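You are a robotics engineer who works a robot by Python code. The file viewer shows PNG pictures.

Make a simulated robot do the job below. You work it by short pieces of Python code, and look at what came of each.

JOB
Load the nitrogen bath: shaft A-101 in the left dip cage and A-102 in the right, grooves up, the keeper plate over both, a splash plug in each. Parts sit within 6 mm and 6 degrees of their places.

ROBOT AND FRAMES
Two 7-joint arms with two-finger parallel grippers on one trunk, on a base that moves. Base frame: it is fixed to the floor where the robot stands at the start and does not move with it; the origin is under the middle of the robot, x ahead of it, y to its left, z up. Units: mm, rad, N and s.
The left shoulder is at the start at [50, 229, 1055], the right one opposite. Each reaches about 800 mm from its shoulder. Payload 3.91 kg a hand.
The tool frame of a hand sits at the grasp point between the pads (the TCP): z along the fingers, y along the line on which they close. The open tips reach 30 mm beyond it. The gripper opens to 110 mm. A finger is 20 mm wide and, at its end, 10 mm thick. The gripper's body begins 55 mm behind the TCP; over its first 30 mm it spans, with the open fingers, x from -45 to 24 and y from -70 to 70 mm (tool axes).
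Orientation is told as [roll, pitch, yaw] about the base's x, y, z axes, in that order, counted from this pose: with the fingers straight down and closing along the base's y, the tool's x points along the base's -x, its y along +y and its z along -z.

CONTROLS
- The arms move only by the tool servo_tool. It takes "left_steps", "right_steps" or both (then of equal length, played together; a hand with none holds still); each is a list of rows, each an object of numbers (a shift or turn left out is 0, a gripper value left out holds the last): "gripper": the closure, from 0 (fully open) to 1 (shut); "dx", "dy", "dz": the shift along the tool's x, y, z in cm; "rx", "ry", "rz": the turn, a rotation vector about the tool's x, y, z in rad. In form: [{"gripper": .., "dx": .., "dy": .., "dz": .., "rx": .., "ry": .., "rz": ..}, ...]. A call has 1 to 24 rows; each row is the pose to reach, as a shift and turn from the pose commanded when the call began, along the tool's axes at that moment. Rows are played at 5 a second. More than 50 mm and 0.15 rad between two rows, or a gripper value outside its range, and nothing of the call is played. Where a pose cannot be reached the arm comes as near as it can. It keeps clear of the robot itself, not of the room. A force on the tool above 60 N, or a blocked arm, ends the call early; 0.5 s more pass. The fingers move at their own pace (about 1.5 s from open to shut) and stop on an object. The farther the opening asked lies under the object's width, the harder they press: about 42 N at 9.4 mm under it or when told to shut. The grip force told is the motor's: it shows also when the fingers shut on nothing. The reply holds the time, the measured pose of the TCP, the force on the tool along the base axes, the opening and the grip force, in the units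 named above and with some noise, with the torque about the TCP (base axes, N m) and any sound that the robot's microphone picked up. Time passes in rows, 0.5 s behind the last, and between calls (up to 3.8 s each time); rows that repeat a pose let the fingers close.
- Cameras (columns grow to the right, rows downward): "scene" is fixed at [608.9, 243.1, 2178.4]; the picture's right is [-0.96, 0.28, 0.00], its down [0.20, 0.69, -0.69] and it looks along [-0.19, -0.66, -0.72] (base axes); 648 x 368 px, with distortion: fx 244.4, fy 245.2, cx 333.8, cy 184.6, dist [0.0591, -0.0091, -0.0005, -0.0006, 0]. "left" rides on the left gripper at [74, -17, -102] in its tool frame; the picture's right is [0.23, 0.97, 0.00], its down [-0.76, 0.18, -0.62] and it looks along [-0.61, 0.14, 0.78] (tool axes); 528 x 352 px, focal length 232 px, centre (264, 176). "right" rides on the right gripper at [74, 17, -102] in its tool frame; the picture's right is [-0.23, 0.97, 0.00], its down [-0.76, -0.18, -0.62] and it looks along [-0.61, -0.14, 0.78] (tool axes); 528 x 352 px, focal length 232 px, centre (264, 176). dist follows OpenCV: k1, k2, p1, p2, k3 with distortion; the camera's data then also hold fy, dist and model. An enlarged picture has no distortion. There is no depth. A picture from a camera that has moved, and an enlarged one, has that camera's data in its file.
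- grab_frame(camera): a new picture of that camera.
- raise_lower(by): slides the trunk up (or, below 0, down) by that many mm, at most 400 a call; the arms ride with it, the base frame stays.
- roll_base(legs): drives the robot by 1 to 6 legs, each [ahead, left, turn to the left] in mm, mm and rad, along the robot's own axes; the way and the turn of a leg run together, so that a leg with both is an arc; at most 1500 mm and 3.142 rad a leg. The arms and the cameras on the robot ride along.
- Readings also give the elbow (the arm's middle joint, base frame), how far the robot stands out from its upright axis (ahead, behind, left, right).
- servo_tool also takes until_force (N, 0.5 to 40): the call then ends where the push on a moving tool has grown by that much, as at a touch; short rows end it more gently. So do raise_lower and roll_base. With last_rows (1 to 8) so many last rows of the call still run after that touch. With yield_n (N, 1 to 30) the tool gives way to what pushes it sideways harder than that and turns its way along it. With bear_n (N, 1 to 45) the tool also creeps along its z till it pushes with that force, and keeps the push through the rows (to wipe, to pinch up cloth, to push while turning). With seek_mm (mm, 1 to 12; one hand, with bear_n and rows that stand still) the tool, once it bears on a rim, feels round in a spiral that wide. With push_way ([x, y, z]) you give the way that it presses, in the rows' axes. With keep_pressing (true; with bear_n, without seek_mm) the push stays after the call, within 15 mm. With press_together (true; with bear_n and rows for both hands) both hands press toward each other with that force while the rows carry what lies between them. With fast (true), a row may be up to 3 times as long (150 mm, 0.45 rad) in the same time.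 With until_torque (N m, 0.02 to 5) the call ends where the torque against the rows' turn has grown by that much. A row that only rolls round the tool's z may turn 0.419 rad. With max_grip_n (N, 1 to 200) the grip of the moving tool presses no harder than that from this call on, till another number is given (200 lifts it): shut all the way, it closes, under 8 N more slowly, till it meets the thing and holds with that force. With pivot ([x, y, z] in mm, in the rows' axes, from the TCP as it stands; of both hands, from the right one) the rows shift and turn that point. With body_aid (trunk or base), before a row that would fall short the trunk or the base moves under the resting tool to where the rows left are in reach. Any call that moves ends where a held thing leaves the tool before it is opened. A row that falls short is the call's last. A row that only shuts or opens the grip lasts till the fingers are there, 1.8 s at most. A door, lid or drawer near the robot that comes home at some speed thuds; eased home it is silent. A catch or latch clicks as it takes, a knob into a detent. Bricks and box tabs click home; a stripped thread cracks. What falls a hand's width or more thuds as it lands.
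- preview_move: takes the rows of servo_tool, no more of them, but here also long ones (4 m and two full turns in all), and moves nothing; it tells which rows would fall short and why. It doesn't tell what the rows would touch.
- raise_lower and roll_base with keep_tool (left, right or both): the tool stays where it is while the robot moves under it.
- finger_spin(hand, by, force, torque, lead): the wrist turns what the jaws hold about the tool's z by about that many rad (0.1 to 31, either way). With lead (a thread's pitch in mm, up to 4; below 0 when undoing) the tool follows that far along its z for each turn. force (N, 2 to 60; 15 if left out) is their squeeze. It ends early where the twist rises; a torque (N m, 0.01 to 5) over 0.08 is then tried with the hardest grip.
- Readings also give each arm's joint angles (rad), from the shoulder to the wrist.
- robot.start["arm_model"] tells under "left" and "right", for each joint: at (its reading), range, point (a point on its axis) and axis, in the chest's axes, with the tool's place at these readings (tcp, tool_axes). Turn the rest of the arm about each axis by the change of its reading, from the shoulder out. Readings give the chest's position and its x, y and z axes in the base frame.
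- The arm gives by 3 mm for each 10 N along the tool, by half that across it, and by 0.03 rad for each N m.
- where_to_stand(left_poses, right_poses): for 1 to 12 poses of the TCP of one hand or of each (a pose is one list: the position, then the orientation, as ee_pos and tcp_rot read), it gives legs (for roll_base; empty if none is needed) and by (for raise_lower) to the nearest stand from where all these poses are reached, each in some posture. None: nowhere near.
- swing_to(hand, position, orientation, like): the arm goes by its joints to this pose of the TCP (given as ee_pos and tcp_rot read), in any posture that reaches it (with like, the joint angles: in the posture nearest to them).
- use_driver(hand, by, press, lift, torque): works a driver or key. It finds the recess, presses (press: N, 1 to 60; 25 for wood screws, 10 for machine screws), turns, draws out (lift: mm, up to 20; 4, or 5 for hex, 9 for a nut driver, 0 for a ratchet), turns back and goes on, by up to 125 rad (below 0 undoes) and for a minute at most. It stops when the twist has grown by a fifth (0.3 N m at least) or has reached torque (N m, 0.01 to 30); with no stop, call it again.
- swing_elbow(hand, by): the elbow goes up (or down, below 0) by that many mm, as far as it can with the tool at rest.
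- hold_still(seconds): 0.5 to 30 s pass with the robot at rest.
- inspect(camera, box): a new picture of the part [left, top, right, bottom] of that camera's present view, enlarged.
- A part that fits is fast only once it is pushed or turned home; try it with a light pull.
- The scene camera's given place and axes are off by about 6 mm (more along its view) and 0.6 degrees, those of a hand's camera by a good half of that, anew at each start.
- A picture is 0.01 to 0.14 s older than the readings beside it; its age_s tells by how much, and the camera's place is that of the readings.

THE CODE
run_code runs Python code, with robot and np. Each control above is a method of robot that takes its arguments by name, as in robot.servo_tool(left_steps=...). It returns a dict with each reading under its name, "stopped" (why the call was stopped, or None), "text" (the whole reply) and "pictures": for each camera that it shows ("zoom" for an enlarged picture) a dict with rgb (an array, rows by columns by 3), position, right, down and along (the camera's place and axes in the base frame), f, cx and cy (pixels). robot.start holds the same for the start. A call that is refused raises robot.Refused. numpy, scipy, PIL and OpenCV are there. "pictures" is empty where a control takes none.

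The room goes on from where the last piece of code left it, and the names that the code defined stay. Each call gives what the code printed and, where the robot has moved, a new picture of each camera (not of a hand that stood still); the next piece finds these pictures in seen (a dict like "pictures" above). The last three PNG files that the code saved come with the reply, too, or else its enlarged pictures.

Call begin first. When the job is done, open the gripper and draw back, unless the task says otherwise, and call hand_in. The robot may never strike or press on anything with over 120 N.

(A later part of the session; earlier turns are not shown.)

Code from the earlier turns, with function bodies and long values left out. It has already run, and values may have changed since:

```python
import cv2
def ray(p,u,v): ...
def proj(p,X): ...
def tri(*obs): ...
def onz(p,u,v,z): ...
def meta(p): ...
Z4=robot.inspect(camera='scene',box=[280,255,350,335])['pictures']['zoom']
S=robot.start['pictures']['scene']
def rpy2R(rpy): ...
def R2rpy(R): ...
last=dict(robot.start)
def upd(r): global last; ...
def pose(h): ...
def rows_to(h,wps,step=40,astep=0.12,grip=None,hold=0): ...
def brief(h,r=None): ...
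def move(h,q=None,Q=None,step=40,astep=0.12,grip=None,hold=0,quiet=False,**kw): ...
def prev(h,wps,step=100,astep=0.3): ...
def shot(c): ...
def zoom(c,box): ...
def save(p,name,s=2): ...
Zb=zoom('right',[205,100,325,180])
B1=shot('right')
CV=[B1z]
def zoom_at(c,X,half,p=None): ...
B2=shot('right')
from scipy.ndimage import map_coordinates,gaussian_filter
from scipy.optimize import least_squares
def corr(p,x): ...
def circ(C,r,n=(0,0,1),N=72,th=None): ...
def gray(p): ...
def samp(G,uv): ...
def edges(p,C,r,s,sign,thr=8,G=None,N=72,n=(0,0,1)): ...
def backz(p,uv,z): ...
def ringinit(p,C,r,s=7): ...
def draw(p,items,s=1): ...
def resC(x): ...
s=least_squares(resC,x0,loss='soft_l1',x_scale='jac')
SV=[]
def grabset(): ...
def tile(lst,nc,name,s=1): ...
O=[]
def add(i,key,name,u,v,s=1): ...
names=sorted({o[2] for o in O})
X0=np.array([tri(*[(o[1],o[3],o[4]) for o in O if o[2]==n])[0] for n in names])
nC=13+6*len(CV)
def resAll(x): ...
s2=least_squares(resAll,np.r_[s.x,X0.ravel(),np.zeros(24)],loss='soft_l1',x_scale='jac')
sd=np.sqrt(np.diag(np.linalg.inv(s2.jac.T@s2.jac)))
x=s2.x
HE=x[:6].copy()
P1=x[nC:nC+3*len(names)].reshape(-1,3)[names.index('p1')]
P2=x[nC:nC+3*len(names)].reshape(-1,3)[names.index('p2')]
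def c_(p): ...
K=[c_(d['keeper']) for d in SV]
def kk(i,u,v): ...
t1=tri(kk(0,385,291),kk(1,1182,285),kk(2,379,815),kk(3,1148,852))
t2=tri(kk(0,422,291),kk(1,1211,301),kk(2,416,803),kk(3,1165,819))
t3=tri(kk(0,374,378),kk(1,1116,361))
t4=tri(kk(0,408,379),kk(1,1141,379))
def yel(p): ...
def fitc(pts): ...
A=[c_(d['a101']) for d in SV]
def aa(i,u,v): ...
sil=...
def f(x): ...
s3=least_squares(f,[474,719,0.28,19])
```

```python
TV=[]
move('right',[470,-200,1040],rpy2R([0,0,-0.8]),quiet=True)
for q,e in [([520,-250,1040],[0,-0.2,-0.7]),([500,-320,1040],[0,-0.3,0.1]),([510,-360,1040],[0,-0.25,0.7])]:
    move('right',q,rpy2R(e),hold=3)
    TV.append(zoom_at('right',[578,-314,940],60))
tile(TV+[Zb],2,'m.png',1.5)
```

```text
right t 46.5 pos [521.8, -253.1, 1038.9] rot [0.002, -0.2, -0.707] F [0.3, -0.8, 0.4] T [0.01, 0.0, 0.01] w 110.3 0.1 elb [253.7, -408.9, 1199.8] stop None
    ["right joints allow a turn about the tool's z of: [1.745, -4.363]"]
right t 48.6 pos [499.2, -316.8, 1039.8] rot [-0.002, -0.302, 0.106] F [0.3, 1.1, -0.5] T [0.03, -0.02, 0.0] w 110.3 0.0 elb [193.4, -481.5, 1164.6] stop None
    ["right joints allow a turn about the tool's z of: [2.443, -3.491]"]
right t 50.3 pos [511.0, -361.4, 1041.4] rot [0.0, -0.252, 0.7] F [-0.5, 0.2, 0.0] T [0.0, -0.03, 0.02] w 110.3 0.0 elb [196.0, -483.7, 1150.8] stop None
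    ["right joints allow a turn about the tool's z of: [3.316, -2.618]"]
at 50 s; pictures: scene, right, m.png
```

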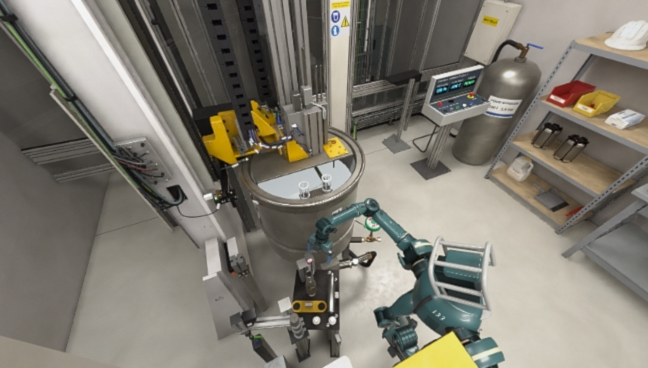

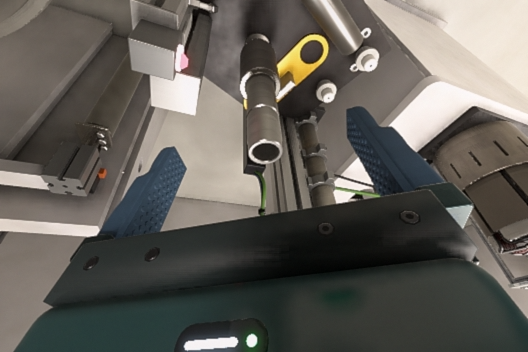

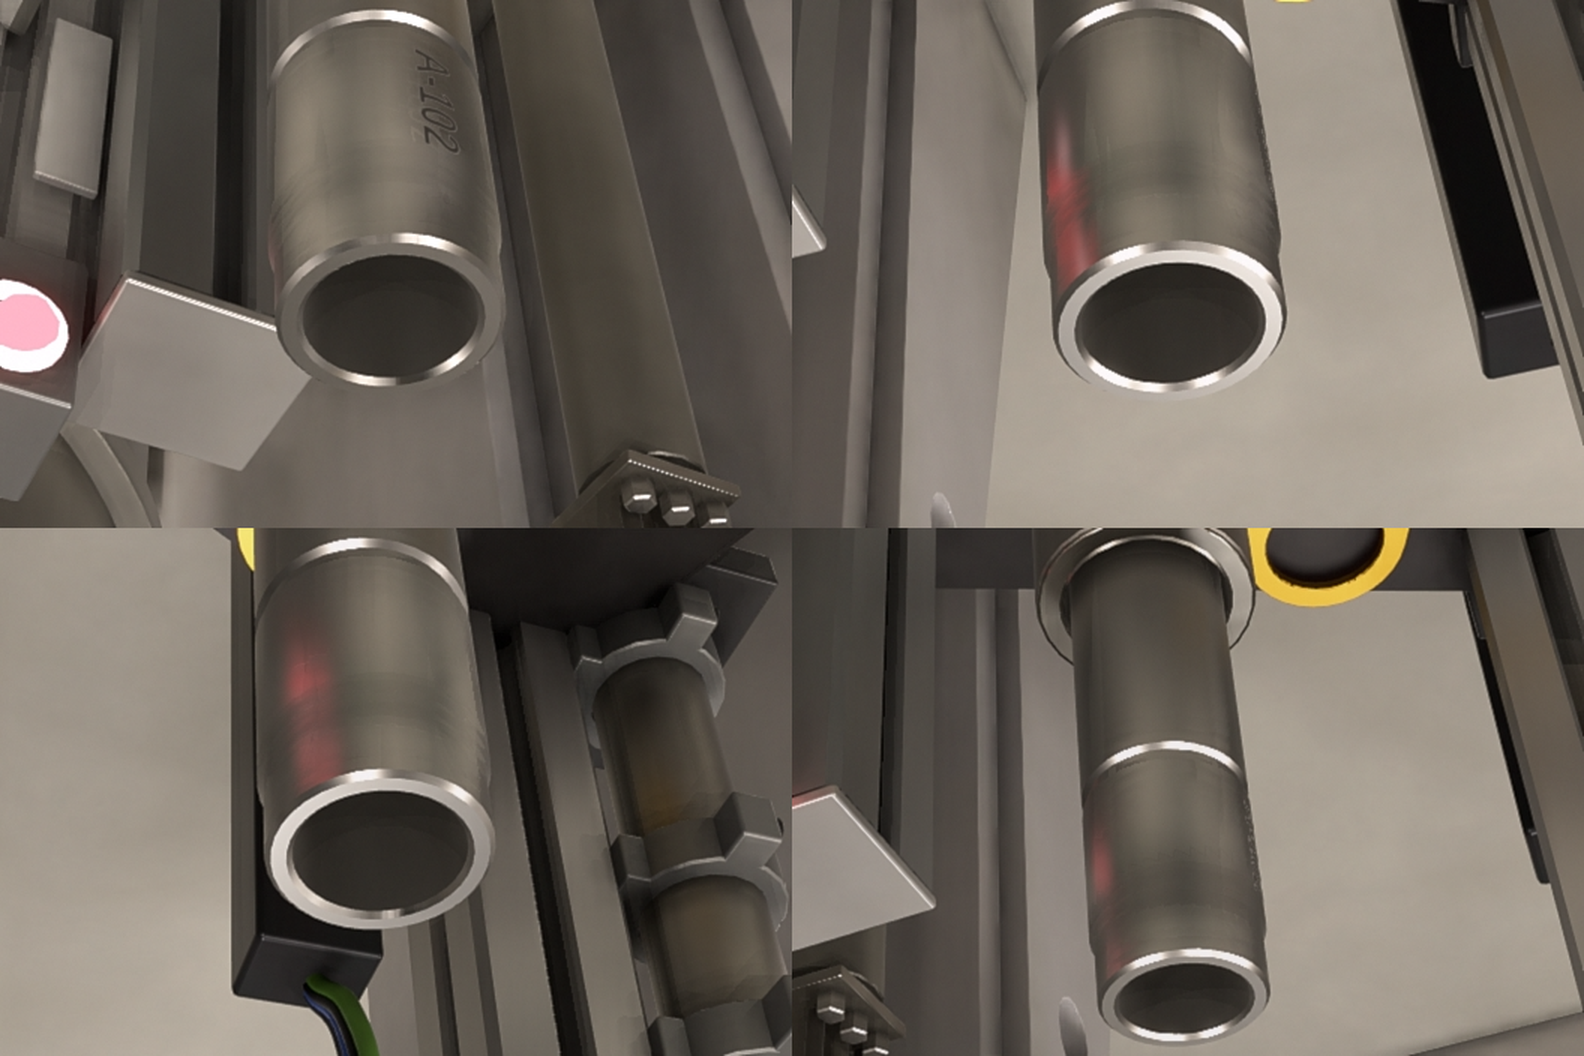

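```python
T=[c_(p) for p in TV+[Zb]]
def tt(i,u,v): return (T[i],(u/1.5)%528,(v/1.5)%352)
print(tri(tt(0,390,314),tt(1,1170,321),tt(2,381,852),tt(3,1183,998)))
outer=[(0,277,315),(0,503,308),(0,390,387),(1,1054,325),(1,1286,315),(2,266,855),(2,496,845),(2,381,929),(3,1097,1003),(3,1271,993)]
bore=[(0,302,318),(0,480,314),(0,390,256),(0,390,378),(1,1080,325),(1,1262,320),(1,1170,266),(1,1170,382),(2,292,855),(2,472,850),(2,381,792),(2,381,911)]
def f(x):
    o=[np.linalg.norm(onz(*tt(*a),x[2]-1)[:2]-x[:2])-x[3] for a in outer]
    o+=[np.linalg.norm(onz(*tt(*a),x[2]-0.5)[:2]-x[:2])-x[4] for a in bore]
    return o
s4=least_squares(f,[578,-314,950,18,14]);print(s4.x,s4.fun)
TOP2=s4.x[:3].copy()
for a in [(1,1039,120),(1,1263,120),(1,1044,240),(1,1279,230),(2,257,760),(2,487,750),(2,255,640),(2,473,640),(3,1073,640),(3,1231,640),(3,1089,920),(3,1264,920)]:
    o,d=ray(*tt(*a));n=np.cross(d,[0,0,1]);n/=np.linalg.norm(n)
    t=((TOP2-o)[:2]@d[:2])/(d[:2]@d[:2]);print(a,round((o-TOP2)@n,2),round((o+t*d)[2],1))
# holder rim
for z in (820,830,840,850): print(z,onz(*tt(3,1038,590),z),onz(*tt(3,1256,590),z))
# plug overlay
it=[]
for i,k,P in [(1,'plug1',P1),(2,'plug1',P1),(3,'plug1',P1),(0,'plug2',P2),(1,'plug2',P2),(3,'plug2',P2)]:
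    p=c_(SV[i][k]);B=np.array([P[0],P[1],0])
    it.append(draw(p,[(proj(p,circ(B+[0,0,z],r_,N=36)),col) for z,r_,col in [(745,11,(255,0,0)),(723,11,(255,0,0)),(723,19,(0,0,255)),(718,19,(0,255,255)),(700,13.5,(0,255,0))]]))
tile(it,3,'m.png')
```

```text
(array([ 579.49, -313.9 ,  951.6 ]), [0.9, 0.8, 0.6, 0.6])
[ 579.6  -313.64  952.65   18.75   14.41] [-0.18 -0.27 -1.97  0.95 -1.07  0.03  0.41  1.33  0.57  0.19  0.1   0.25  0.25 -0.51  1.17 -0.65 -0.9  -0.26  0.11  0.75 -0.6   0.29]
(1, 1039, 120) 20.78 902.2
(1, 1263, 120) -18.87 908.4
(1, 1044, 240) 20.75 932.2
(1, 1279, 230) -18.54 935.4
(2, 257, 760) 19.94 930.1
(2, 487, 750) -19.76 932.5
(2, 255, 640) 19.88 898.2
(2, 473, 640) -20.22 903.7
(3, 1073, 640) 20.0 840.8
(3, 1231, 640) -20.22 846.3
(3, 1089, 920) 20.0 929.8
(3, 1264, 920) -19.2 934.4
820 [ 574.59 -341.7   820.  ] [ 590.95 -285.91  820.  ]
830 [ 566.   -339.39  830.  ] [ 581.84 -285.37  830.  ]
840 [ 557.41 -337.08  840.  ] [ 572.74 -284.83  840.  ]
850 [ 548.83 -334.77  850.  ] [ 563.63 -284.29  850.  ]
at 50 s; pictures: m.png
```

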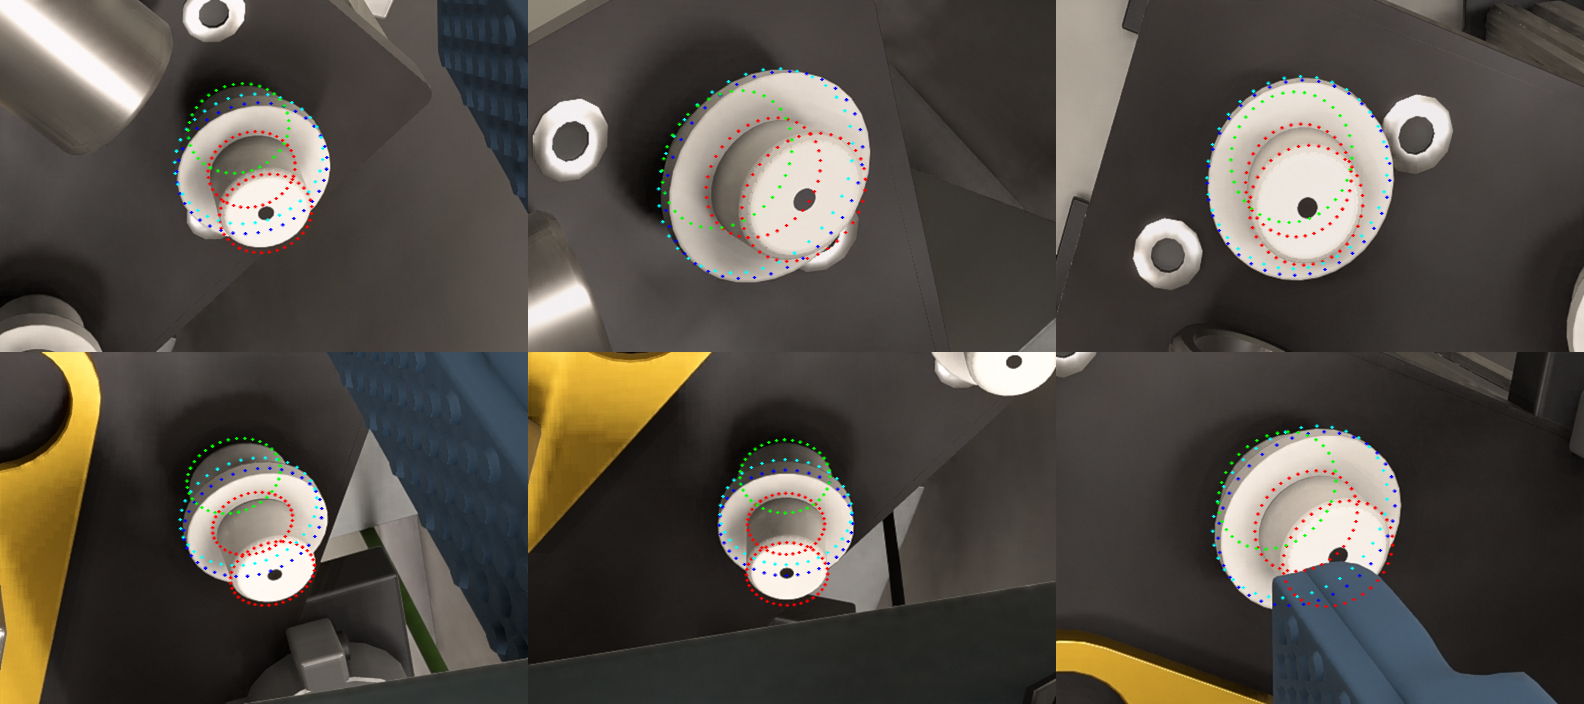

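```python
sil=[(c_(B1),u/2,v/2) for u,v in [(171,340),(190,285),(240,218),(880,143),(950,208),(977,280),(962,352),(600,89),(450,110)]]+[(c_(B2),u/2,v/2) for u,v in [(20,130),(36,50),(43,200),(100,265),(1010,20),(980,90)]]+[(S,u/3,v/3) for u,v in [(722,525),(1097,485),(1075,420)]]
def f(x):
    P=circ([x[0],x[1],x[2]],x[3],N=1440);o=[]
    for a in sil:
        p,d=ray(*a);v=P-p;o.append(np.sqrt(np.min((v*v).sum(1)-(v@d)**2))-x[4])
    return o+[(x[4]-15)/5]
s5=least_squares(f,[465,-950,1160,380,15],loss='soft_l1');print(s5.x,s5.fun)
print('lid corner',tri((c_(B2),866/2,118/2),(S,772/3,548/3)))
ax=np.array([np.sin(s3.x[2]),np.cos(s3.x[2]),0])
for i,u,v,z in [(0,98,245,740),(0,663,280,740),(0,250,255,740),(1,893,45,739),(1,1406,432,739),(2,652,668,739)]:
    X=onz(*aa(i,u,v),z);print(X,(X-[473.4,-275,0])@ax,(X-[473.4,-275,0])@np.cross(ax,[0,0,1]))
F=c_(SV[2]['full'])
print('pipe end',tri((F,60/1.5,(600-528)/1.5),(Z4,578,10)),'hex',tri((F,152/1.5,(652-528)/1.5),(Z4,515,36)))
print(onz(S,400,325,50))
```

```text
[ 467.32 -940.55 1194.58  383.93   12.47] [-2.13 -2.49 -0.34  1.33 -0.41 -0.05  1.03  0.54  1.23  0.88 -0.47  0.23  0.84 -1.92 -0.84 -0.25 -0.53  1.86 -0.51]
lid corner (array([ 745.97, -784.4 , 1202.53]), [3.0, 3.0])
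[ 430.07 -369.44  740.  ] -102.8849962725004 -14.531041157407374
[ 490.59 -171.69  740.  ] 103.91172268223795 -13.049529853732158
[ 446.19 -317.54  740.  ] -48.5395885459059 -13.917423118545448
[ 435.47 -372.67  739.  ] -104.43865053064978 -8.433321117360013
[ 493.68 -173.88  739.  ] 102.70022577992475 -9.471291519683408
[ 497.5  -172.02  739.  ] 105.57480677338177 -6.33996708726486
pipe end (array([ 130.9 , -502.57,  526.86]), [2.4, 2.4]) hex (array([ 228.56, -501.21,  497.25]), [0.2, 0.2])
[ -31.96 -131.83   50.  ]
at 50 s; pictures: none, as the robot has not moved
```

```python
def shaft_pts(C,a,L=212,r=20):
    return [(circ(C+a*L/2,r-1,a,36),(255,0,0)),(circ(C-a*L/2,r-1.5,a,36),(255,0,0)),(circ(C-a*(L/2-55),r,a,36),(0,255,0))]
def sil_pts(p,C,a,L,r,N=25):
    v=p['position']-C;v=v-(v@a)*a;D=np.linalg.norm(v);v/=D;w=np.cross(a,v);c=r/D;sn=np.sqrt(1-c*c)
    return [C+np.outer(np.linspace(-L/2,L/2,N),a)+r*(c*v+sg*sn*w) for sg in (1,-1)]
CA=np.array([471.5,-274.5,720.])
it=[]
for p in A:
    items=[(proj(p,P),c) for P,c in shaft_pts(CA,ax)]+[(proj(p,P),(0,255,255)) for P in sil_pts(p,CA,ax,200,20)]
    q=dict(p);q['rgb']=(255*(p['rgb']/255.)**0.7).astype(np.uint8)
    it.append(draw(q,items,1.5))
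tile(it,2,'m.png')
```

```text
at 50 s; pictures: m.png
```

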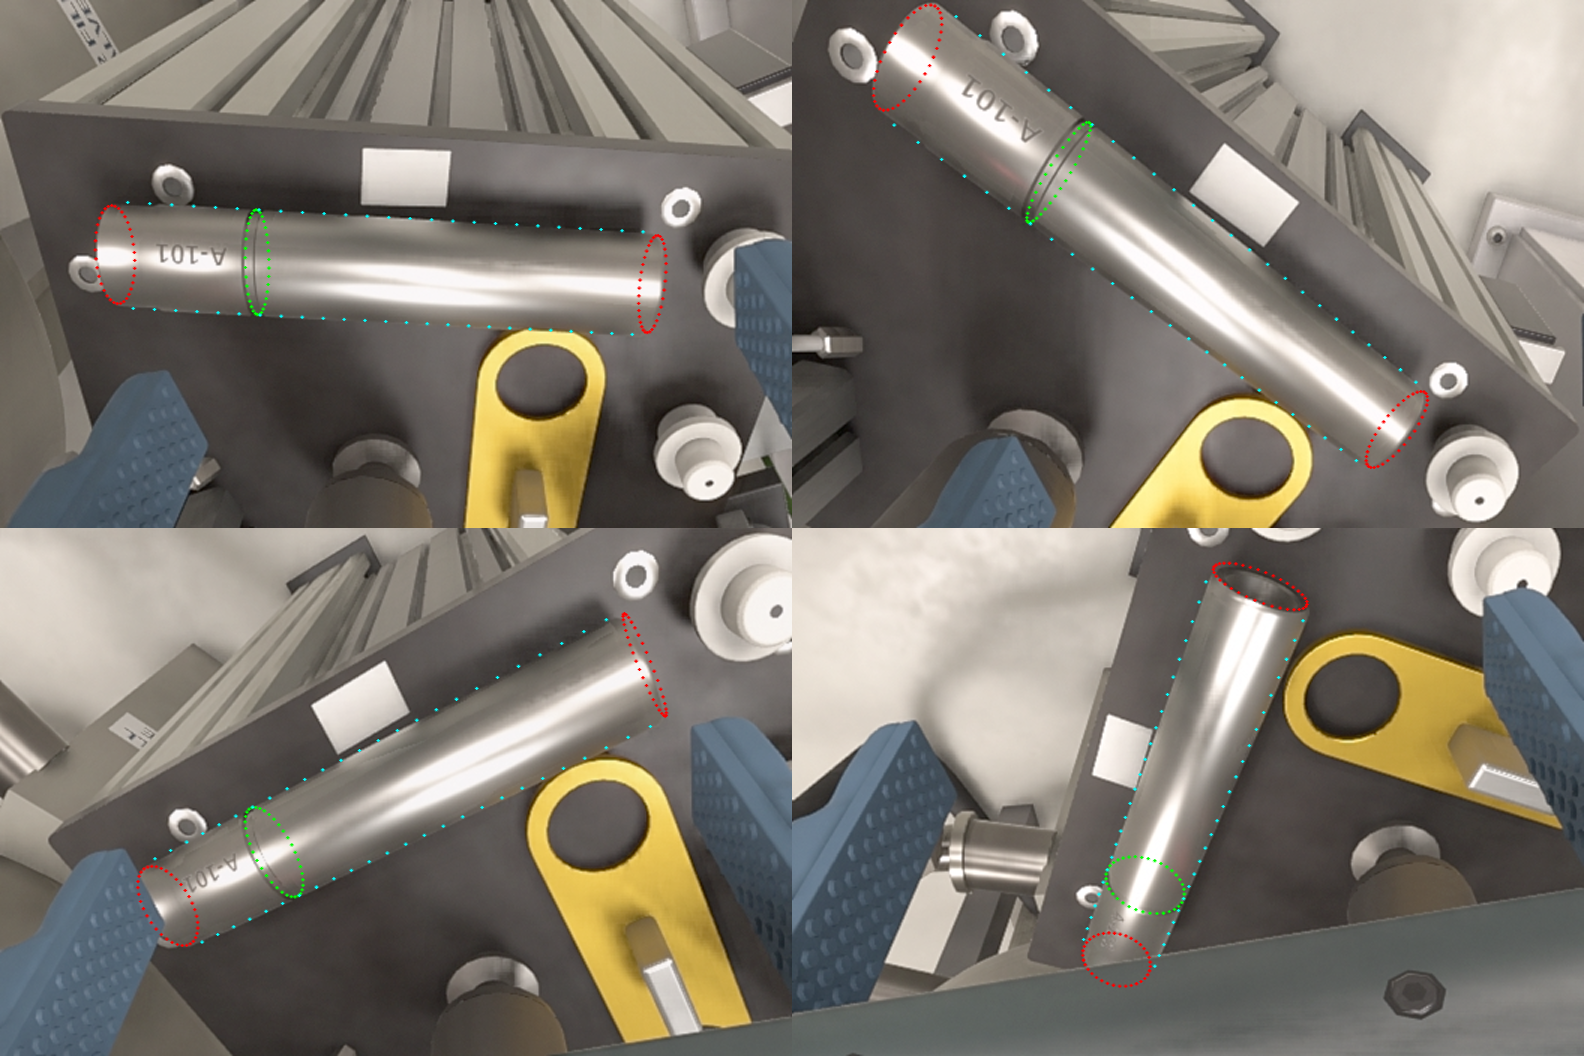

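```python
CA=np.array([471.2,-275.3,720.])
def to_tool(p,h='right'):
    P,R=pose(h);q=dict(p);q['position']=R.T@(p['position']-P)
    for k in ('right','down','along'): q[k]=R.T@p[k]
    return q
def ony(p,u,v,y):
    o,d=ray(p,u,v);return o+d*(y-o[1])/d[1]
f1=zoom('right',[70,130,250,250]);f2=zoom('right',[310,90,490,210])
tile([f1,f2],2,'m.png',1.5)
psi=1.281
RG=rpy2R([0,-0.611,psi]);PG=CA-28*ax-15*RG[:,2];print(PG)
prev('right',[([450,-300,1040],rpy2R([0,-0.3,1.0])),(PG+[0,0,200],RG),(PG,RG)])
print(last['right_joint angles'])
```

```text
[ 460.74 -310.38  732.29]
6 every row is in reach
[2.176, 1.031, -1.901, 1.442, 1.92, -1.562, -0.298]
at 50 s; pictures: scene, m.png
```

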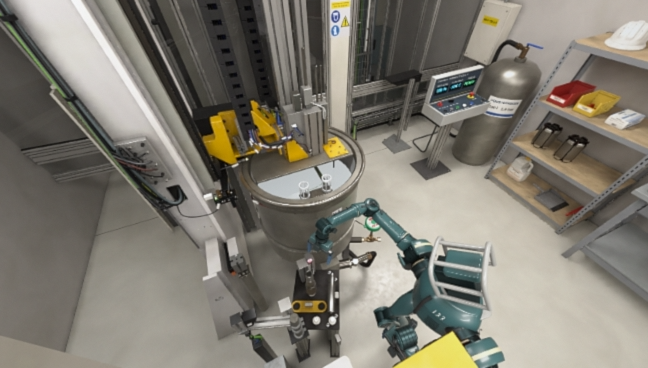

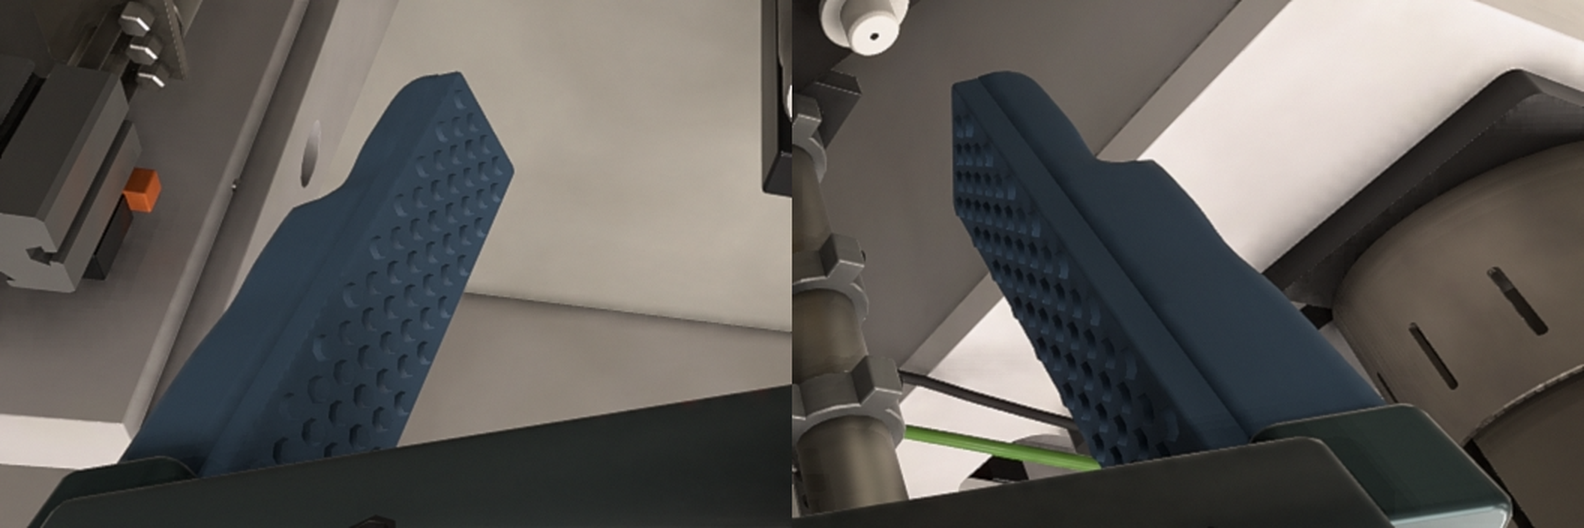

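```python
for nm,he in (('raw',np.zeros(6)),('cal',HE)):
    a=to_tool(corr(f1,he));b=to_tool(corr(f2,he))
    print(nm,[ony(a,u/1.5,v/1.5,-55.1) for u,v in [(459,72),(514,169),(398,443),(203,473)]])
    print(nm,[ony(b,(u-792)/1.5,v/1.5,55.1) for u,v in [(953,84),(954,205),(1102,464)]])
move('right',[450,-300,1040],rpy2R([0,-0.3,1.0]),quiet=True)
move('right',PG+[-15,0,130],RG,hold=2,grip=0.3)
```

```text
raw [array([ 12.17, -55.1 ,  25.11]), array([ -6.12, -55.1 ,  25.42]), array([ -6.51, -55.1 , -27.18]), array([ 14.61, -55.1 , -46.55])]
raw [array([ 7.11, 55.1 , 35.81]), array([-12.83,  55.1 ,  36.15]), array([-12.5 ,  55.1 , -21.56])]
cal [array([  9.91, -55.1 ,  28.25]), array([ -9.26, -55.1 ,  28.52]), array([ -9.68, -55.1 , -26.7 ]), array([ 12.45, -55.1 , -47.01])]
cal [array([14.6, 55.1, 18.6]), array([-3.41, 55.1 , 19.05]), array([ -3.17,  55.1 , -32.86])]
right t 52.8 pos [447.0, -313.3, 860.4] rot [-0.001, -0.61, 1.28] F [-0.8, 0.0, 0.4] T [-0.03, -0.02, -0.02] w 77.0 0.0 elb [138.1, -527.1, 1066.3] stop None
    ["right joints allow a turn about the tool's z of: [4.189, -1.92]"]
at 53 s; pictures: scene, right
```

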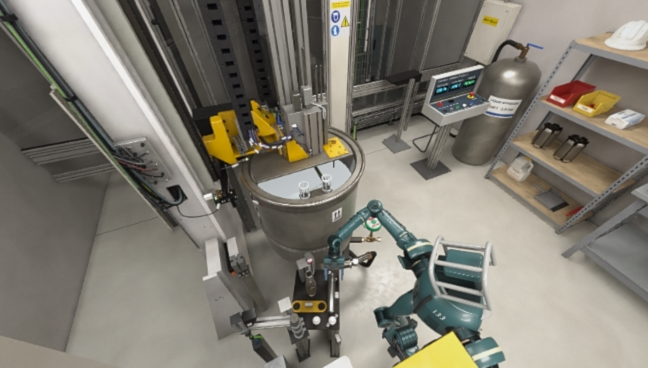

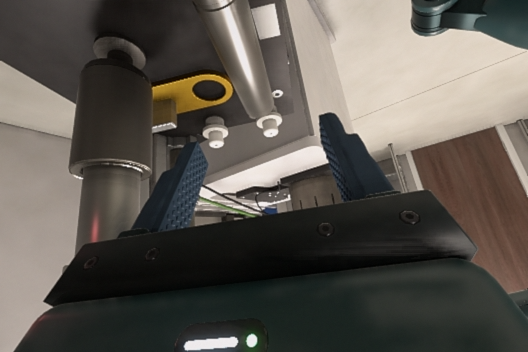

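```python
f3=zoom('right',[150,130,240,190]);f4=zoom('right',[290,100,380,160])
g=lambda p:(255*(p['rgb']/255.)**0.6).astype(np.uint8)
tile([g(f3),g(f4)],2,'m.png',1.5)
# nominal camera in the tool frame
def nomcam(p):
    q=dict(p);q['position']=np.array([74.,17,-102]);
    t=to_tool(p);print(t['position'],t['right']*100,t['down']*100,t['along']*100);return t
t3=nomcam(f3);t4=nomcam(f4)
```

```text
[  74.52   19.04 -102.  ] [-22.75  97.39   0.33] [-76.14 -17.58 -62.39] [-60.7  -14.44  78.15]
[  74.52   19.04 -102.  ] [-22.75  97.39   0.33] [-76.14 -17.58 -62.39] [-60.7  -14.44  78.15]
at 53 s; pictures: m.png
```

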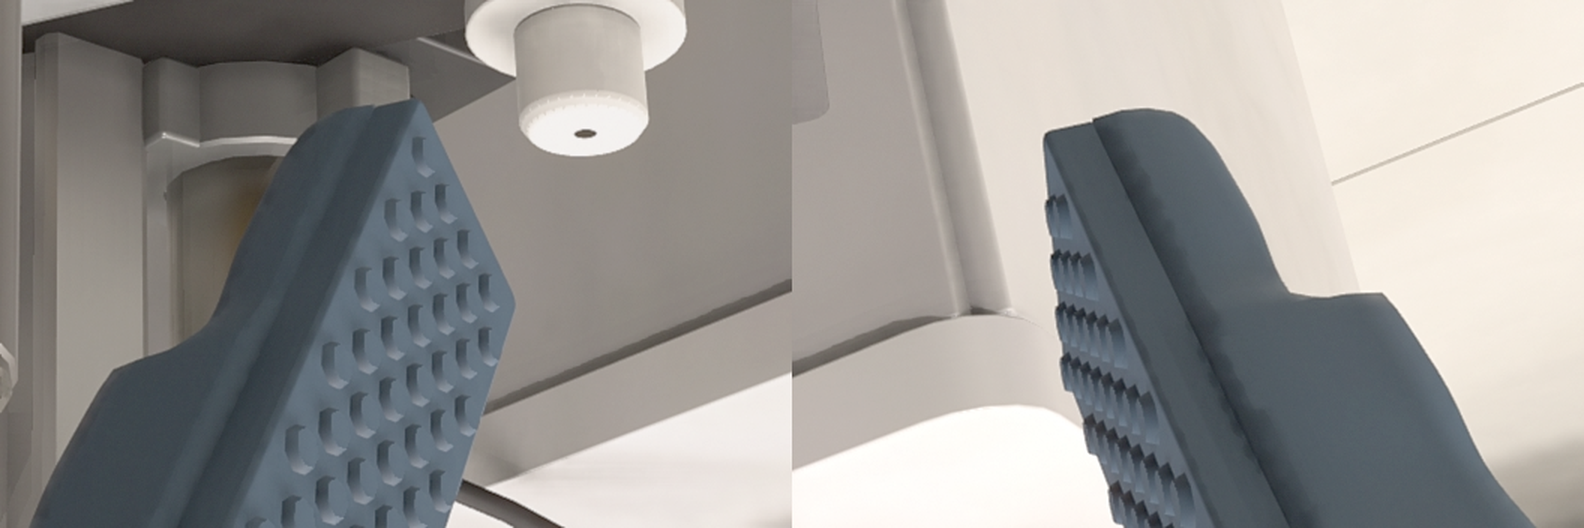

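```python
NOM=dict(position=np.array([74.,17,-102]),right=np.array([-0.2275,0.9738,0]),down=np.array([-0.7611,-0.1781,-0.6237]),along=np.array([-0.6075,-0.1415,0.7817]))
def nom(p): q=dict(p);q.update(NOM);return q
FO=[(f1,459/1.5,72/1.5,1,-55.15),(f1,514/1.5,169/1.5,-1,-55.15),(f2,(953-792)/1.5,84/1.5,1,55.15),(f2,(954-792)/1.5,205/1.5,-1,55.15),(f3,419/1.5,99/1.5,1,-38.5),(f3,516/1.5,303/1.5,-1,-38.5),(f4,(1044-792)/1.5,133/1.5,1,38.5)]
def resF(he,y):
    o=[]
    for p,u,v,sx,yy in FO:
        o.append((proj(corr(nom(p),he),[sx*y[0],yy+np.sign(yy)*y[1],y[2]])-[u,v])/(p['f']/232*0.4))
    o.append([(y[0]-10)/1,(y[1]-0.7)/1,(y[2]-30)/0.7]);return np.concatenate(o)
s6=least_squares(lambda x:np.r_[resAll(x[:-3]),resF(x[:6],x[-3:])],np.r_[s2.x,10,.7,30],loss='soft_l1',x_scale='jac')
x=s6.x;sd=np.sqrt(np.diag(np.linalg.inv(s6.jac.T@s6.jac)))
print(x[:3],x[3:6]*1000,x[6:13],x[-3:]);print(sd[:3],sd[3:6]*1000,sd[6:13]);print(resF(x[:6],x[-3:]))
XX=x[nC:nC+3*len(names)].reshape(-1,3)
for n,X in zip(names,XX): print(n,X)
# noise of readings
ps=[];cs=[]
for i in range(6):
    r=upd(robot.hold_still(seconds=0.5));ps.append(r['right_ee_pos']+r['right_tcp_rot']);p=shot('right');cs.append(p['position'])
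print(np.array(ps)*[1,1,1,1000,1000,1000]);print(np.array(cs))
```

```text
[ 3.45 -0.05 -2.75] [ 0.37 -1.46  2.05] [ 506.29 -717.41  366.91 -737.48 1182.97   23.43   28.02] [ 9.58  1.13 29.83]
[0.34 0.49 1.04] [1.52 1.96 1.45] [0.51 0.63 0.38 0.58 0.82 0.1  0.12]
[ 0.32 -0.3  -0.04  0.4  -0.19 -0.01  0.28  0.17 -0.01  0.02 -0.32 -0.43 -0.11  0.01 -0.42  0.43 -0.24]
A [ 480.83 -156.57  699.4 ]
C [ 425.45 -351.15  699.2 ]
D [ 450.56 -402.35  701.34]
a [ 429.82 -273.8   698.14]
b [ 438.19 -241.03  699.27]
c [ 458.54 -248.12  696.53]
d [ 450.64 -281.65  695.95]
p1 [ 507.94 -135.12  743.74]
p2 [ 590.08 -159.9   743.41]
[[ 447.  -313.3  860.7   -2.  -610.  1277. ]
 [ 447.1 -313.2  860.9   -2.  -610.  1277. ]
 [ 447.1 -313.2  860.9   -2.  -610.  1277. ]
 [ 447.  -313.2  860.8   -2.  -610.  1277. ]
 [ 447.  -313.3  860.8   -2.  -610.  1277. ]
 [ 447.  -313.3  860.8   -2.  -610.  1277. ]]
[[ 394.4 -422.2  901.8]
 [ 395.2 -422.7  901.7]
 [ 395.2 -422.7  901.7]
 [ 395.2 -422.7  901.7]
 [ 395.2 -422.7  901.7]
 [ 395.2 -422.7  901.7]]
at 56 s; pictures: scene
```

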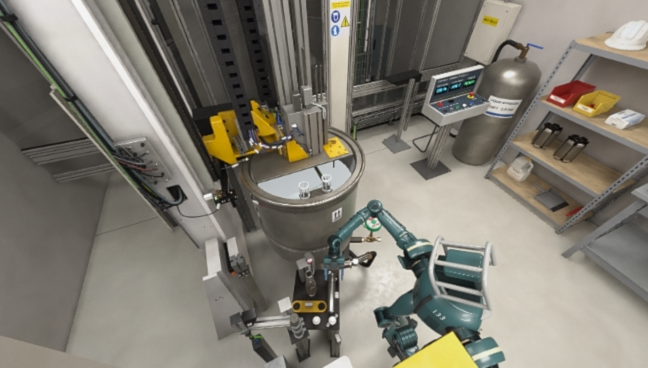

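```python
HE=x[:6].copy();CL=np.array([x[6],x[7],x[10]]);CR=np.array([x[8],x[9],x[10]])
P1=XX[names.index('p1')].copy();P2=XX[names.index('p2')].copy()
CA=np.array([471.1,-275.5,719.])
PG=CA-28*ax-15*RG[:,2]
move('right',PG+[-3,0,50],RG,step=30,hold=2,until_force=10)
p=c_(shot('right'))
items=[(proj(p,P),c) for P,c in shaft_pts(CA,ax,210)]+[(proj(p,P),(0,255,255)) for P in sil_pts(p,CA,ax,200,20)]
save(draw(p,items,2),'m.png',1)
z=zoom('scene',[300,235,372,300])
```

```text
right t 59.6 pos [456.5, -310.1, 782.1] rot [-0.002, -0.609, 1.286] F [0.1, 0.1, -0.3] T [-0.01, 0.01, 0.01] w 77.0 0.0 elb [165.9, -519.3, 1047.7] stop None
    ["right joints allow a turn about the tool's z of: [4.363, -1.92]"]
at 60 s; pictures: scene, right, m.png
```

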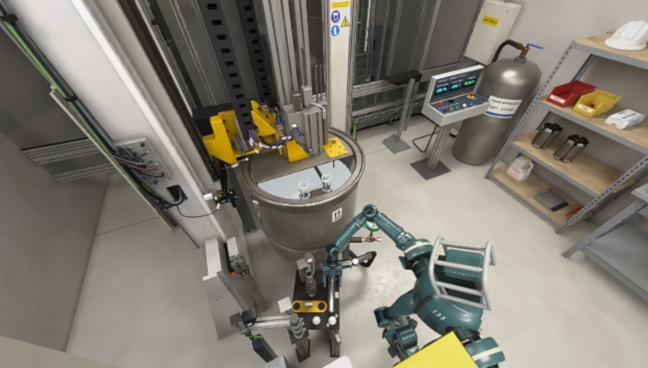

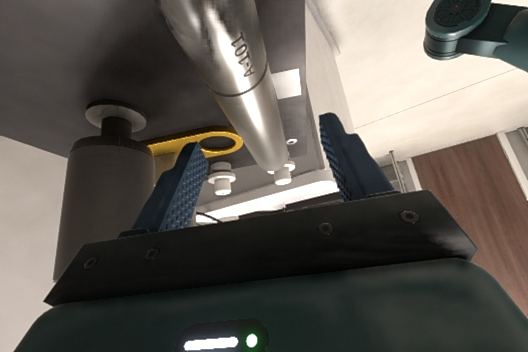

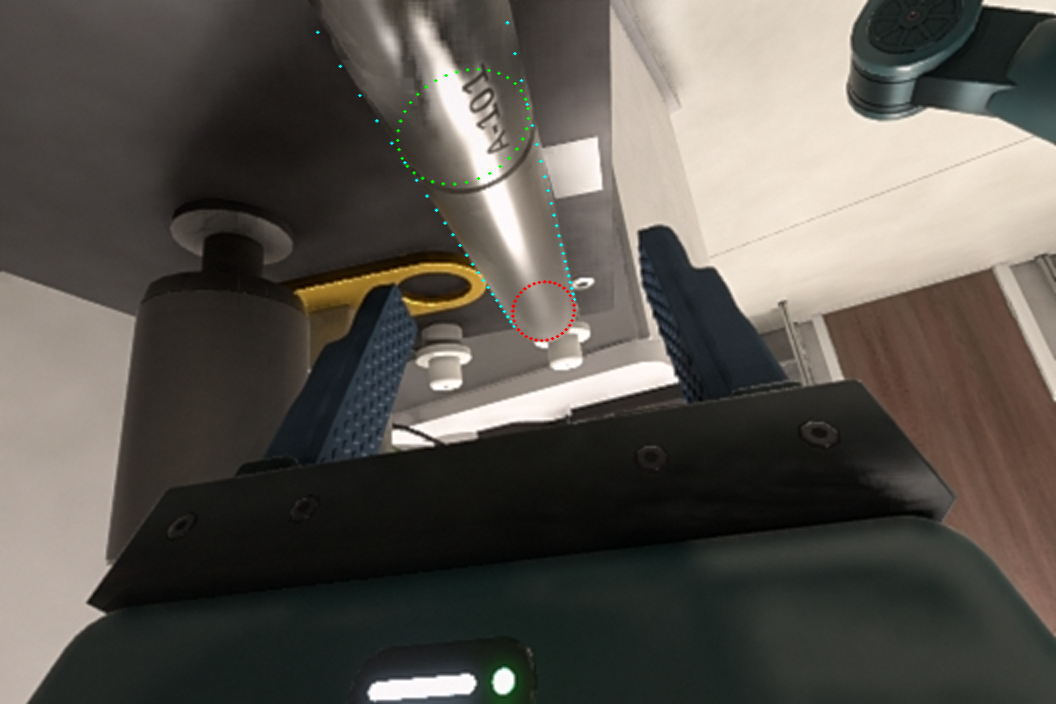

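```python
move('right',PG+[0,0,12],RG,step=15,hold=0,until_force=6)
move('right',PG+[0,0,0.5],RG,step=4,hold=2,until_force=5)
p=c_(shot('right'))
items=[(proj(p,P),c) for P,c in shaft_pts(CA,ax,210)[:1]]+[(proj(p,P),(0,255,255)) for P in sil_pts(p,CA+30*ax,ax,150,20)]
save(draw(p,items,2),'m.png',1)
```

```text
right t 61.6 pos [461.0, -310.9, 743.7] rot [-0.001, -0.611, 1.286] F [-0.1, 0.1, -0.4] T [0.02, 0.02, -0.02] w 77.0 0.0 elb [182.7, -509.8, 1039.1] stop None
    ["right joints allow a turn about the tool's z of: [4.538, -1.745]"]
right t 62.8 pos [459.4, -309.7, 732.0] rot [-0.002, -0.618, 1.276] F [0.1, -0.1, -0.6] T [0.04, -0.01, -0.02] w 77.0 0.1 elb [184.3, -509.7, 1033.1] stop None
    ["right joints allow a turn about the tool's z of: [4.538, -1.745]"]
at 63 s; pictures: scene, right, m.png
```

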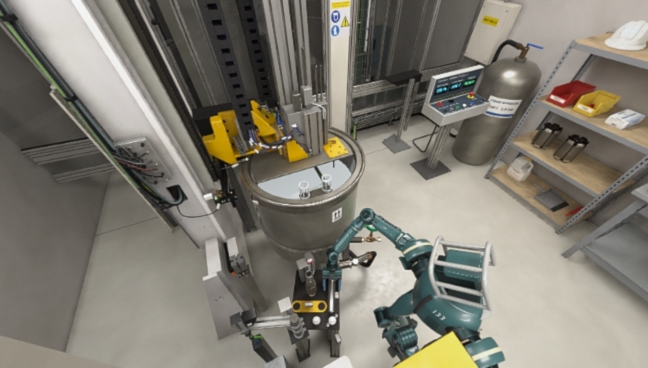

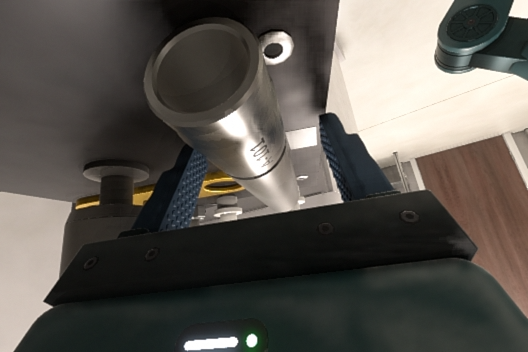

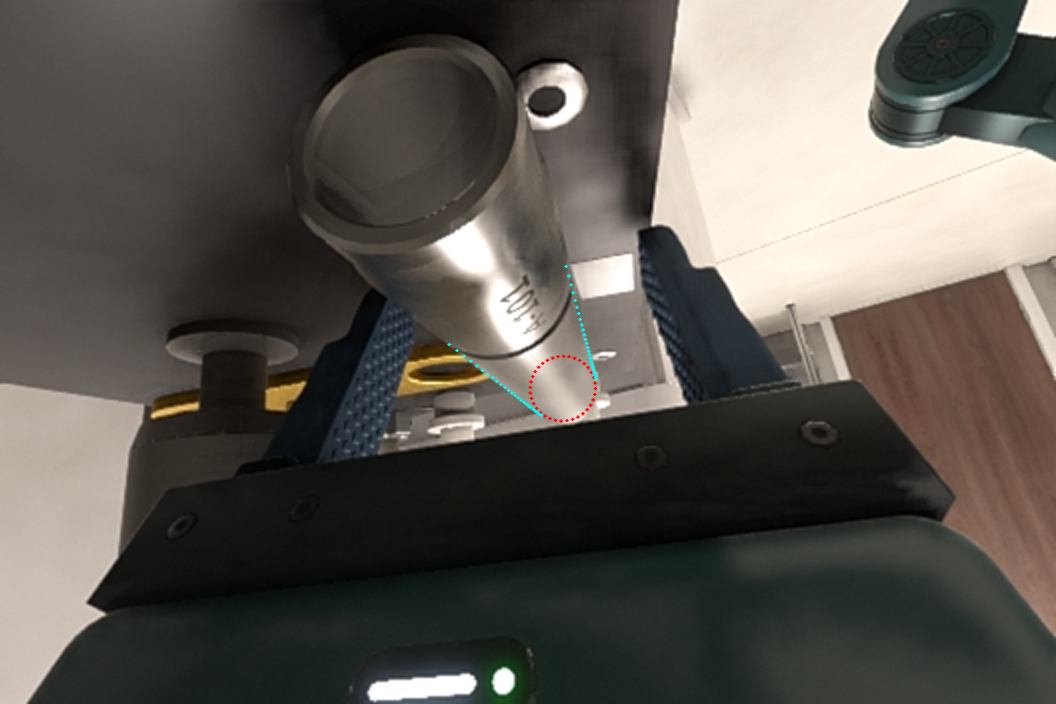

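```python
def grip(h,g,n=2,**kw):
    r=upd(robot.servo_tool(**{h+'_steps':[dict(gripper=g)]*n},**kw));brief(h);return r
def rel(h,d,w=(0,0,0),n=1,hold=0,quiet=False,**kw):
    P,R=pose(h);d=R.T@np.array(d,float)/10;w=R.T@np.array(w,float)
    rows=[dict(zip(('dx','dy','dz','rx','ry','rz'),map(float,np.r_[d,w]*i/n))) for i in range(1,n+1)]
    rows+=[dict(rows[-1]) for _ in range(hold)]
    r=upd(robot.servo_tool(**{h+'_steps':rows},**kw))
    if not quiet or r['stopped']: brief(h)
    return r
grip('right',0.58,1);grip('right',1.0,3)
G0=shot('right');Pg,Rg=pose('right')
rel('right',[0,0,20],n=5,hold=3)
G1=shot('right')
tile([G0,G1],2,'m.png',1.5)
```

```text
right t 63.6 pos [459.7, -309.7, 732.0] rot [0.009, -0.618, 1.27] F [0.3, 0.3, -0.3] T [0.01, -0.02, 0.02] w 46.2 0.0 elb [184.3, -505.2, 1034.5] stop None
    ["right joints allow a turn about the tool's z of: [4.538, -1.745]"]
right t 64.6 pos [461.8, -311.4, 731.8] rot [0.004, -0.616, 1.272] F [1.3, -1.1, 0.1] T [0.18, -0.09, -0.04] w 39.8 42.4 elb [184.3, -505.2, 1034.5] stop None
    ["right joints allow a turn about the tool's z of: [4.538, -1.745]"]
right t 67.1 pos [460.4, -310.4, 751.4] rot [0.01, -0.615, 1.271] F [-1.2, 0.3, -9.5] T [-0.35, 0.12, 0.03] w 39.8 42.4 elb [174.9, -510.6, 1038.5] stop None
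    ["right joints allow a turn about the tool's z of: [4.363, -1.745]"]
at 67 s; pictures: scene, right, m.png
```

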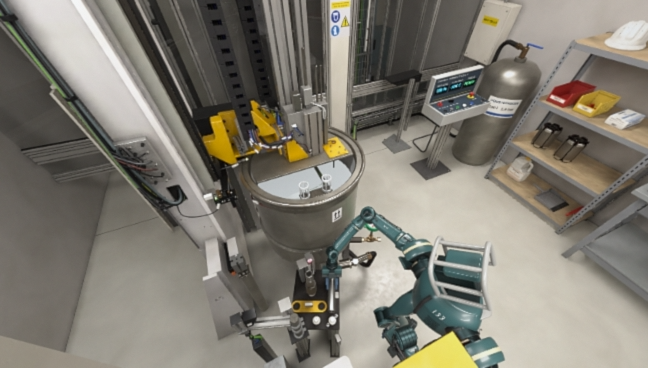

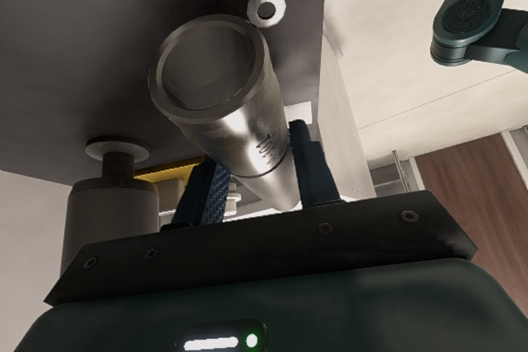

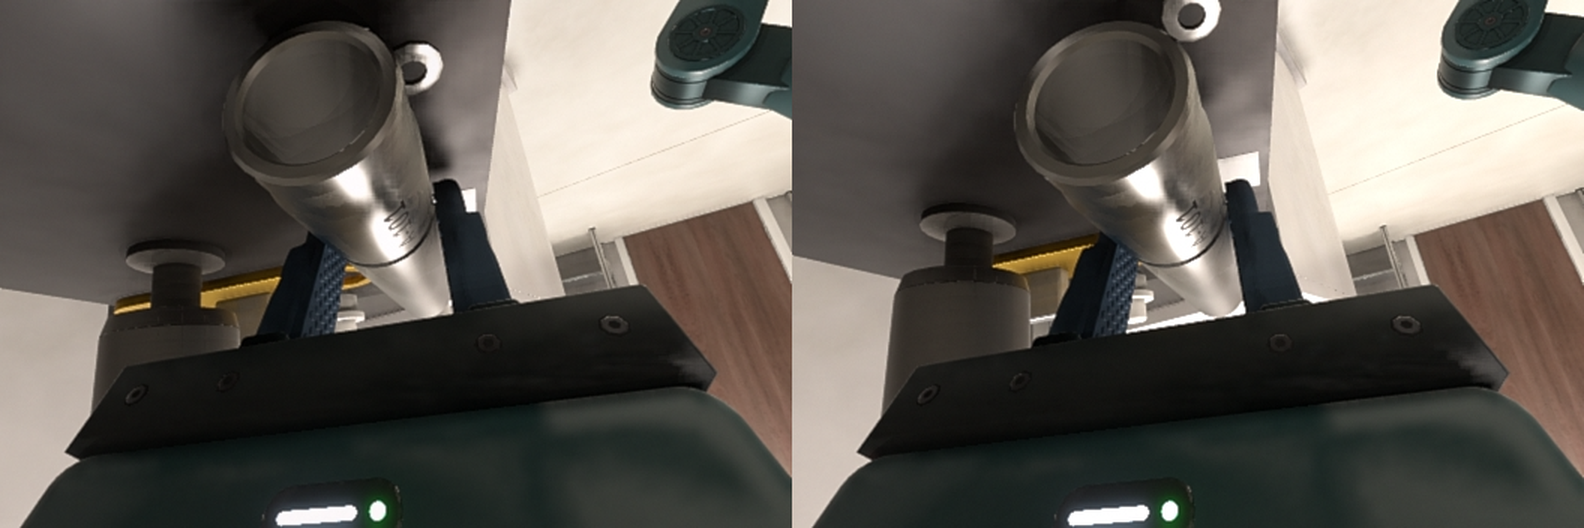

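```python
rel('right',[-25,0,130],n=8)
Rv=lambda yaw,p=np.radians(55): rpy2R([0,p,yaw])
prev('right',[([400,-320,980],RG),([400,-340,1000],rpy2R([0,0.2,1.5])),([400,-370,1020],Rv(1.9))],step=50,astep=0.15)
print(robot.where_to_stand(right_poses=[[CL[0],CL[1],1380,0,0.96,2.1],[CL[0],CL[1],1225,0,0.96,2.1]])['text'])
```

```text
right t 69.2 pos [434.2, -308.3, 880.1] rot [0.01, -0.614, 1.271] F [-0.3, 0.6, -9.7] T [-0.36, 0.13, 0.01] w 39.8 41.9 elb [128.0, -530.5, 1068.4] stop None
    ["right joints allow a turn about the tool's z of: [4.014, -1.92]"]
15 every row is in reach
legs: [[75.0, -75.0, 0.0]]
by: 200.0
at 69 s; pictures: scene, right
```

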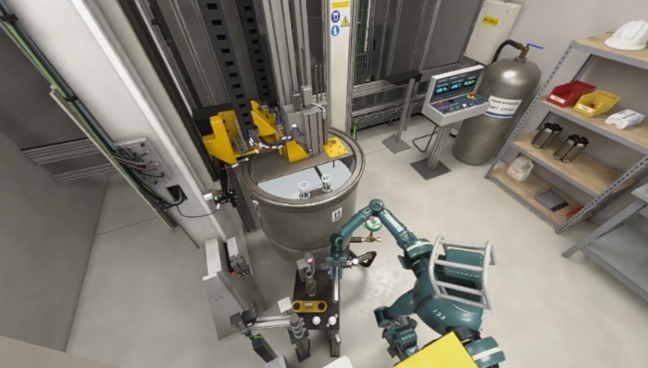

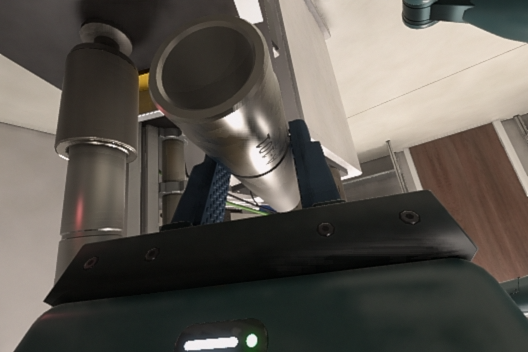

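```python
move('right',[400,-320,980],RG,step=25,astep=0.08)
move('right',[400,-340,1000],rpy2R([0,0.2,1.5]),step=25,astep=0.08)
move('right',[400,-370,1020],Rv(1.9),step=25,astep=0.08,hold=2)
print(last['right_joint angles'])
```

```text
right t 70.6 pos [399.2, -320.7, 980.1] rot [0.003, -0.613, 1.276] F [0.6, 0.5, -8.8] T [-0.32, 0.11, 0.0] w 39.8 42.3 elb [95.8, -536.0, 1075.2] stop None
    ["right joints allow a turn about the tool's z of: [3.84, -2.094]"]
right t 73.2 pos [399.4, -339.6, 1002.6] rot [-0.01, 0.201, 1.496] F [-0.1, 0.2, -9.9] T [-0.15, -0.01, 0.0] w 39.8 41.8 elb [187.1, -504.9, 1123.4] stop None
    ["right joints allow a turn about the tool's z of: [3.665, -2.269]"]
right t 75.8 pos [401.3, -370.1, 1019.0] rot [0.01, 0.956, 1.91] F [0.0, 0.1, -9.1] T [0.08, 0.05, 0.0] w 39.8 42.2 elb [195.5, -475.2, 1183.3] stop None
    ["right joints allow a turn about the tool's z of: [3.84, -2.094]"]
[2.321, 0.965, -2.192, 2.215, 1.197, -2.014, -0.913]
at 76 s; pictures: scene, right
```

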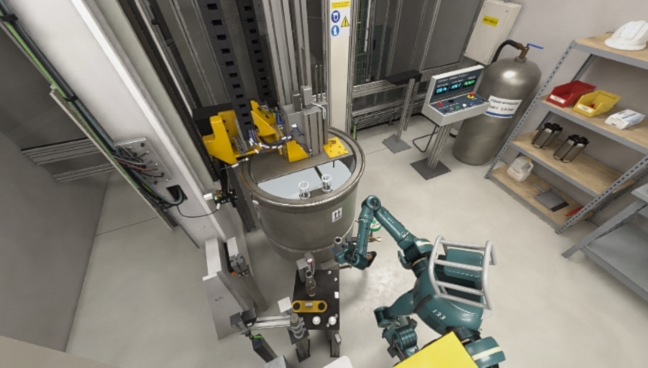

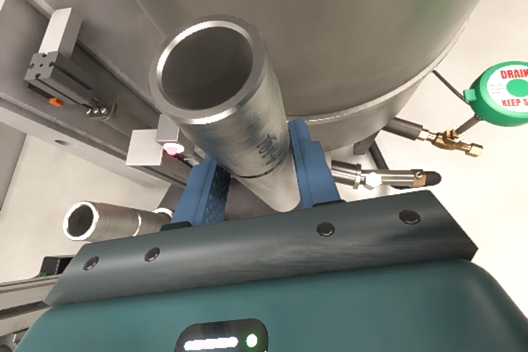

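```python
r=upd(robot.raise_lower(by=220));brief('right');print(last['trunk travel left (down, up)'])
move('right',[420,-430,1390],Rv(2.2),step=25,astep=0.08,hold=2)
def inhand_draw(p,top,a,s=2):
    q=corr(nom(p),HE);C=top-a*105
    items=[(proj(q,circ(top,18,a,48)),(255,0,0)),(proj(q,circ(top,15,a,48)),(255,0,0)),(proj(q,circ(top-a*210,19,a,36)),(255,0,0)),(proj(q,circ(top-a*56,20,a,36)),(0,255,0))]+[(proj(q,P),(0,255,255)) for P in sil_pts(q,C-a*8,a,190,20)]
    return draw(p,items,s)
th=np.radians(35);a_t=np.array([np.cos(th),0,-np.sin(th)]);top_t=np.array([0,0,15.])+a_t*77
H1=zoom('right',[70,0,400,220])
save(inhand_draw(H1,top_t,a_t),'m.png',1)
Rp=Rv(2.3);Pp=lambda C,z,R:np.array([C[0],C[1],z])-R@(top_t-a_t*210)
prev('right',[(Pp(CL,1245,Rp),Rp),(Pp(CL,1083,Rp),Rp)],step=40)
```

```text
right t 79.2 pos [401.2, -369.9, 1237.5] rot [0.01, 0.96, 1.915] F [0.0, -0.4, -9.4] T [0.07, 0.02, 0.0] w 39.8 42.3 elb [195.3, -474.7, 1403.1] stop None
[-503.0, 0.0]
right t 81.3 pos [418.3, -430.5, 1391.8] rot [0.006, 0.959, 2.205] F [0.5, -0.4, -10.4] T [0.07, 0.07, 0.01] w 39.8 41.9 elb [122.0, -506.4, 1406.5] stop None
    ["right joints allow a turn about the tool's z of: [4.712, -1.222]"]
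13 every row is in reach
at 81 s; pictures: scene, right, left, m.png
```

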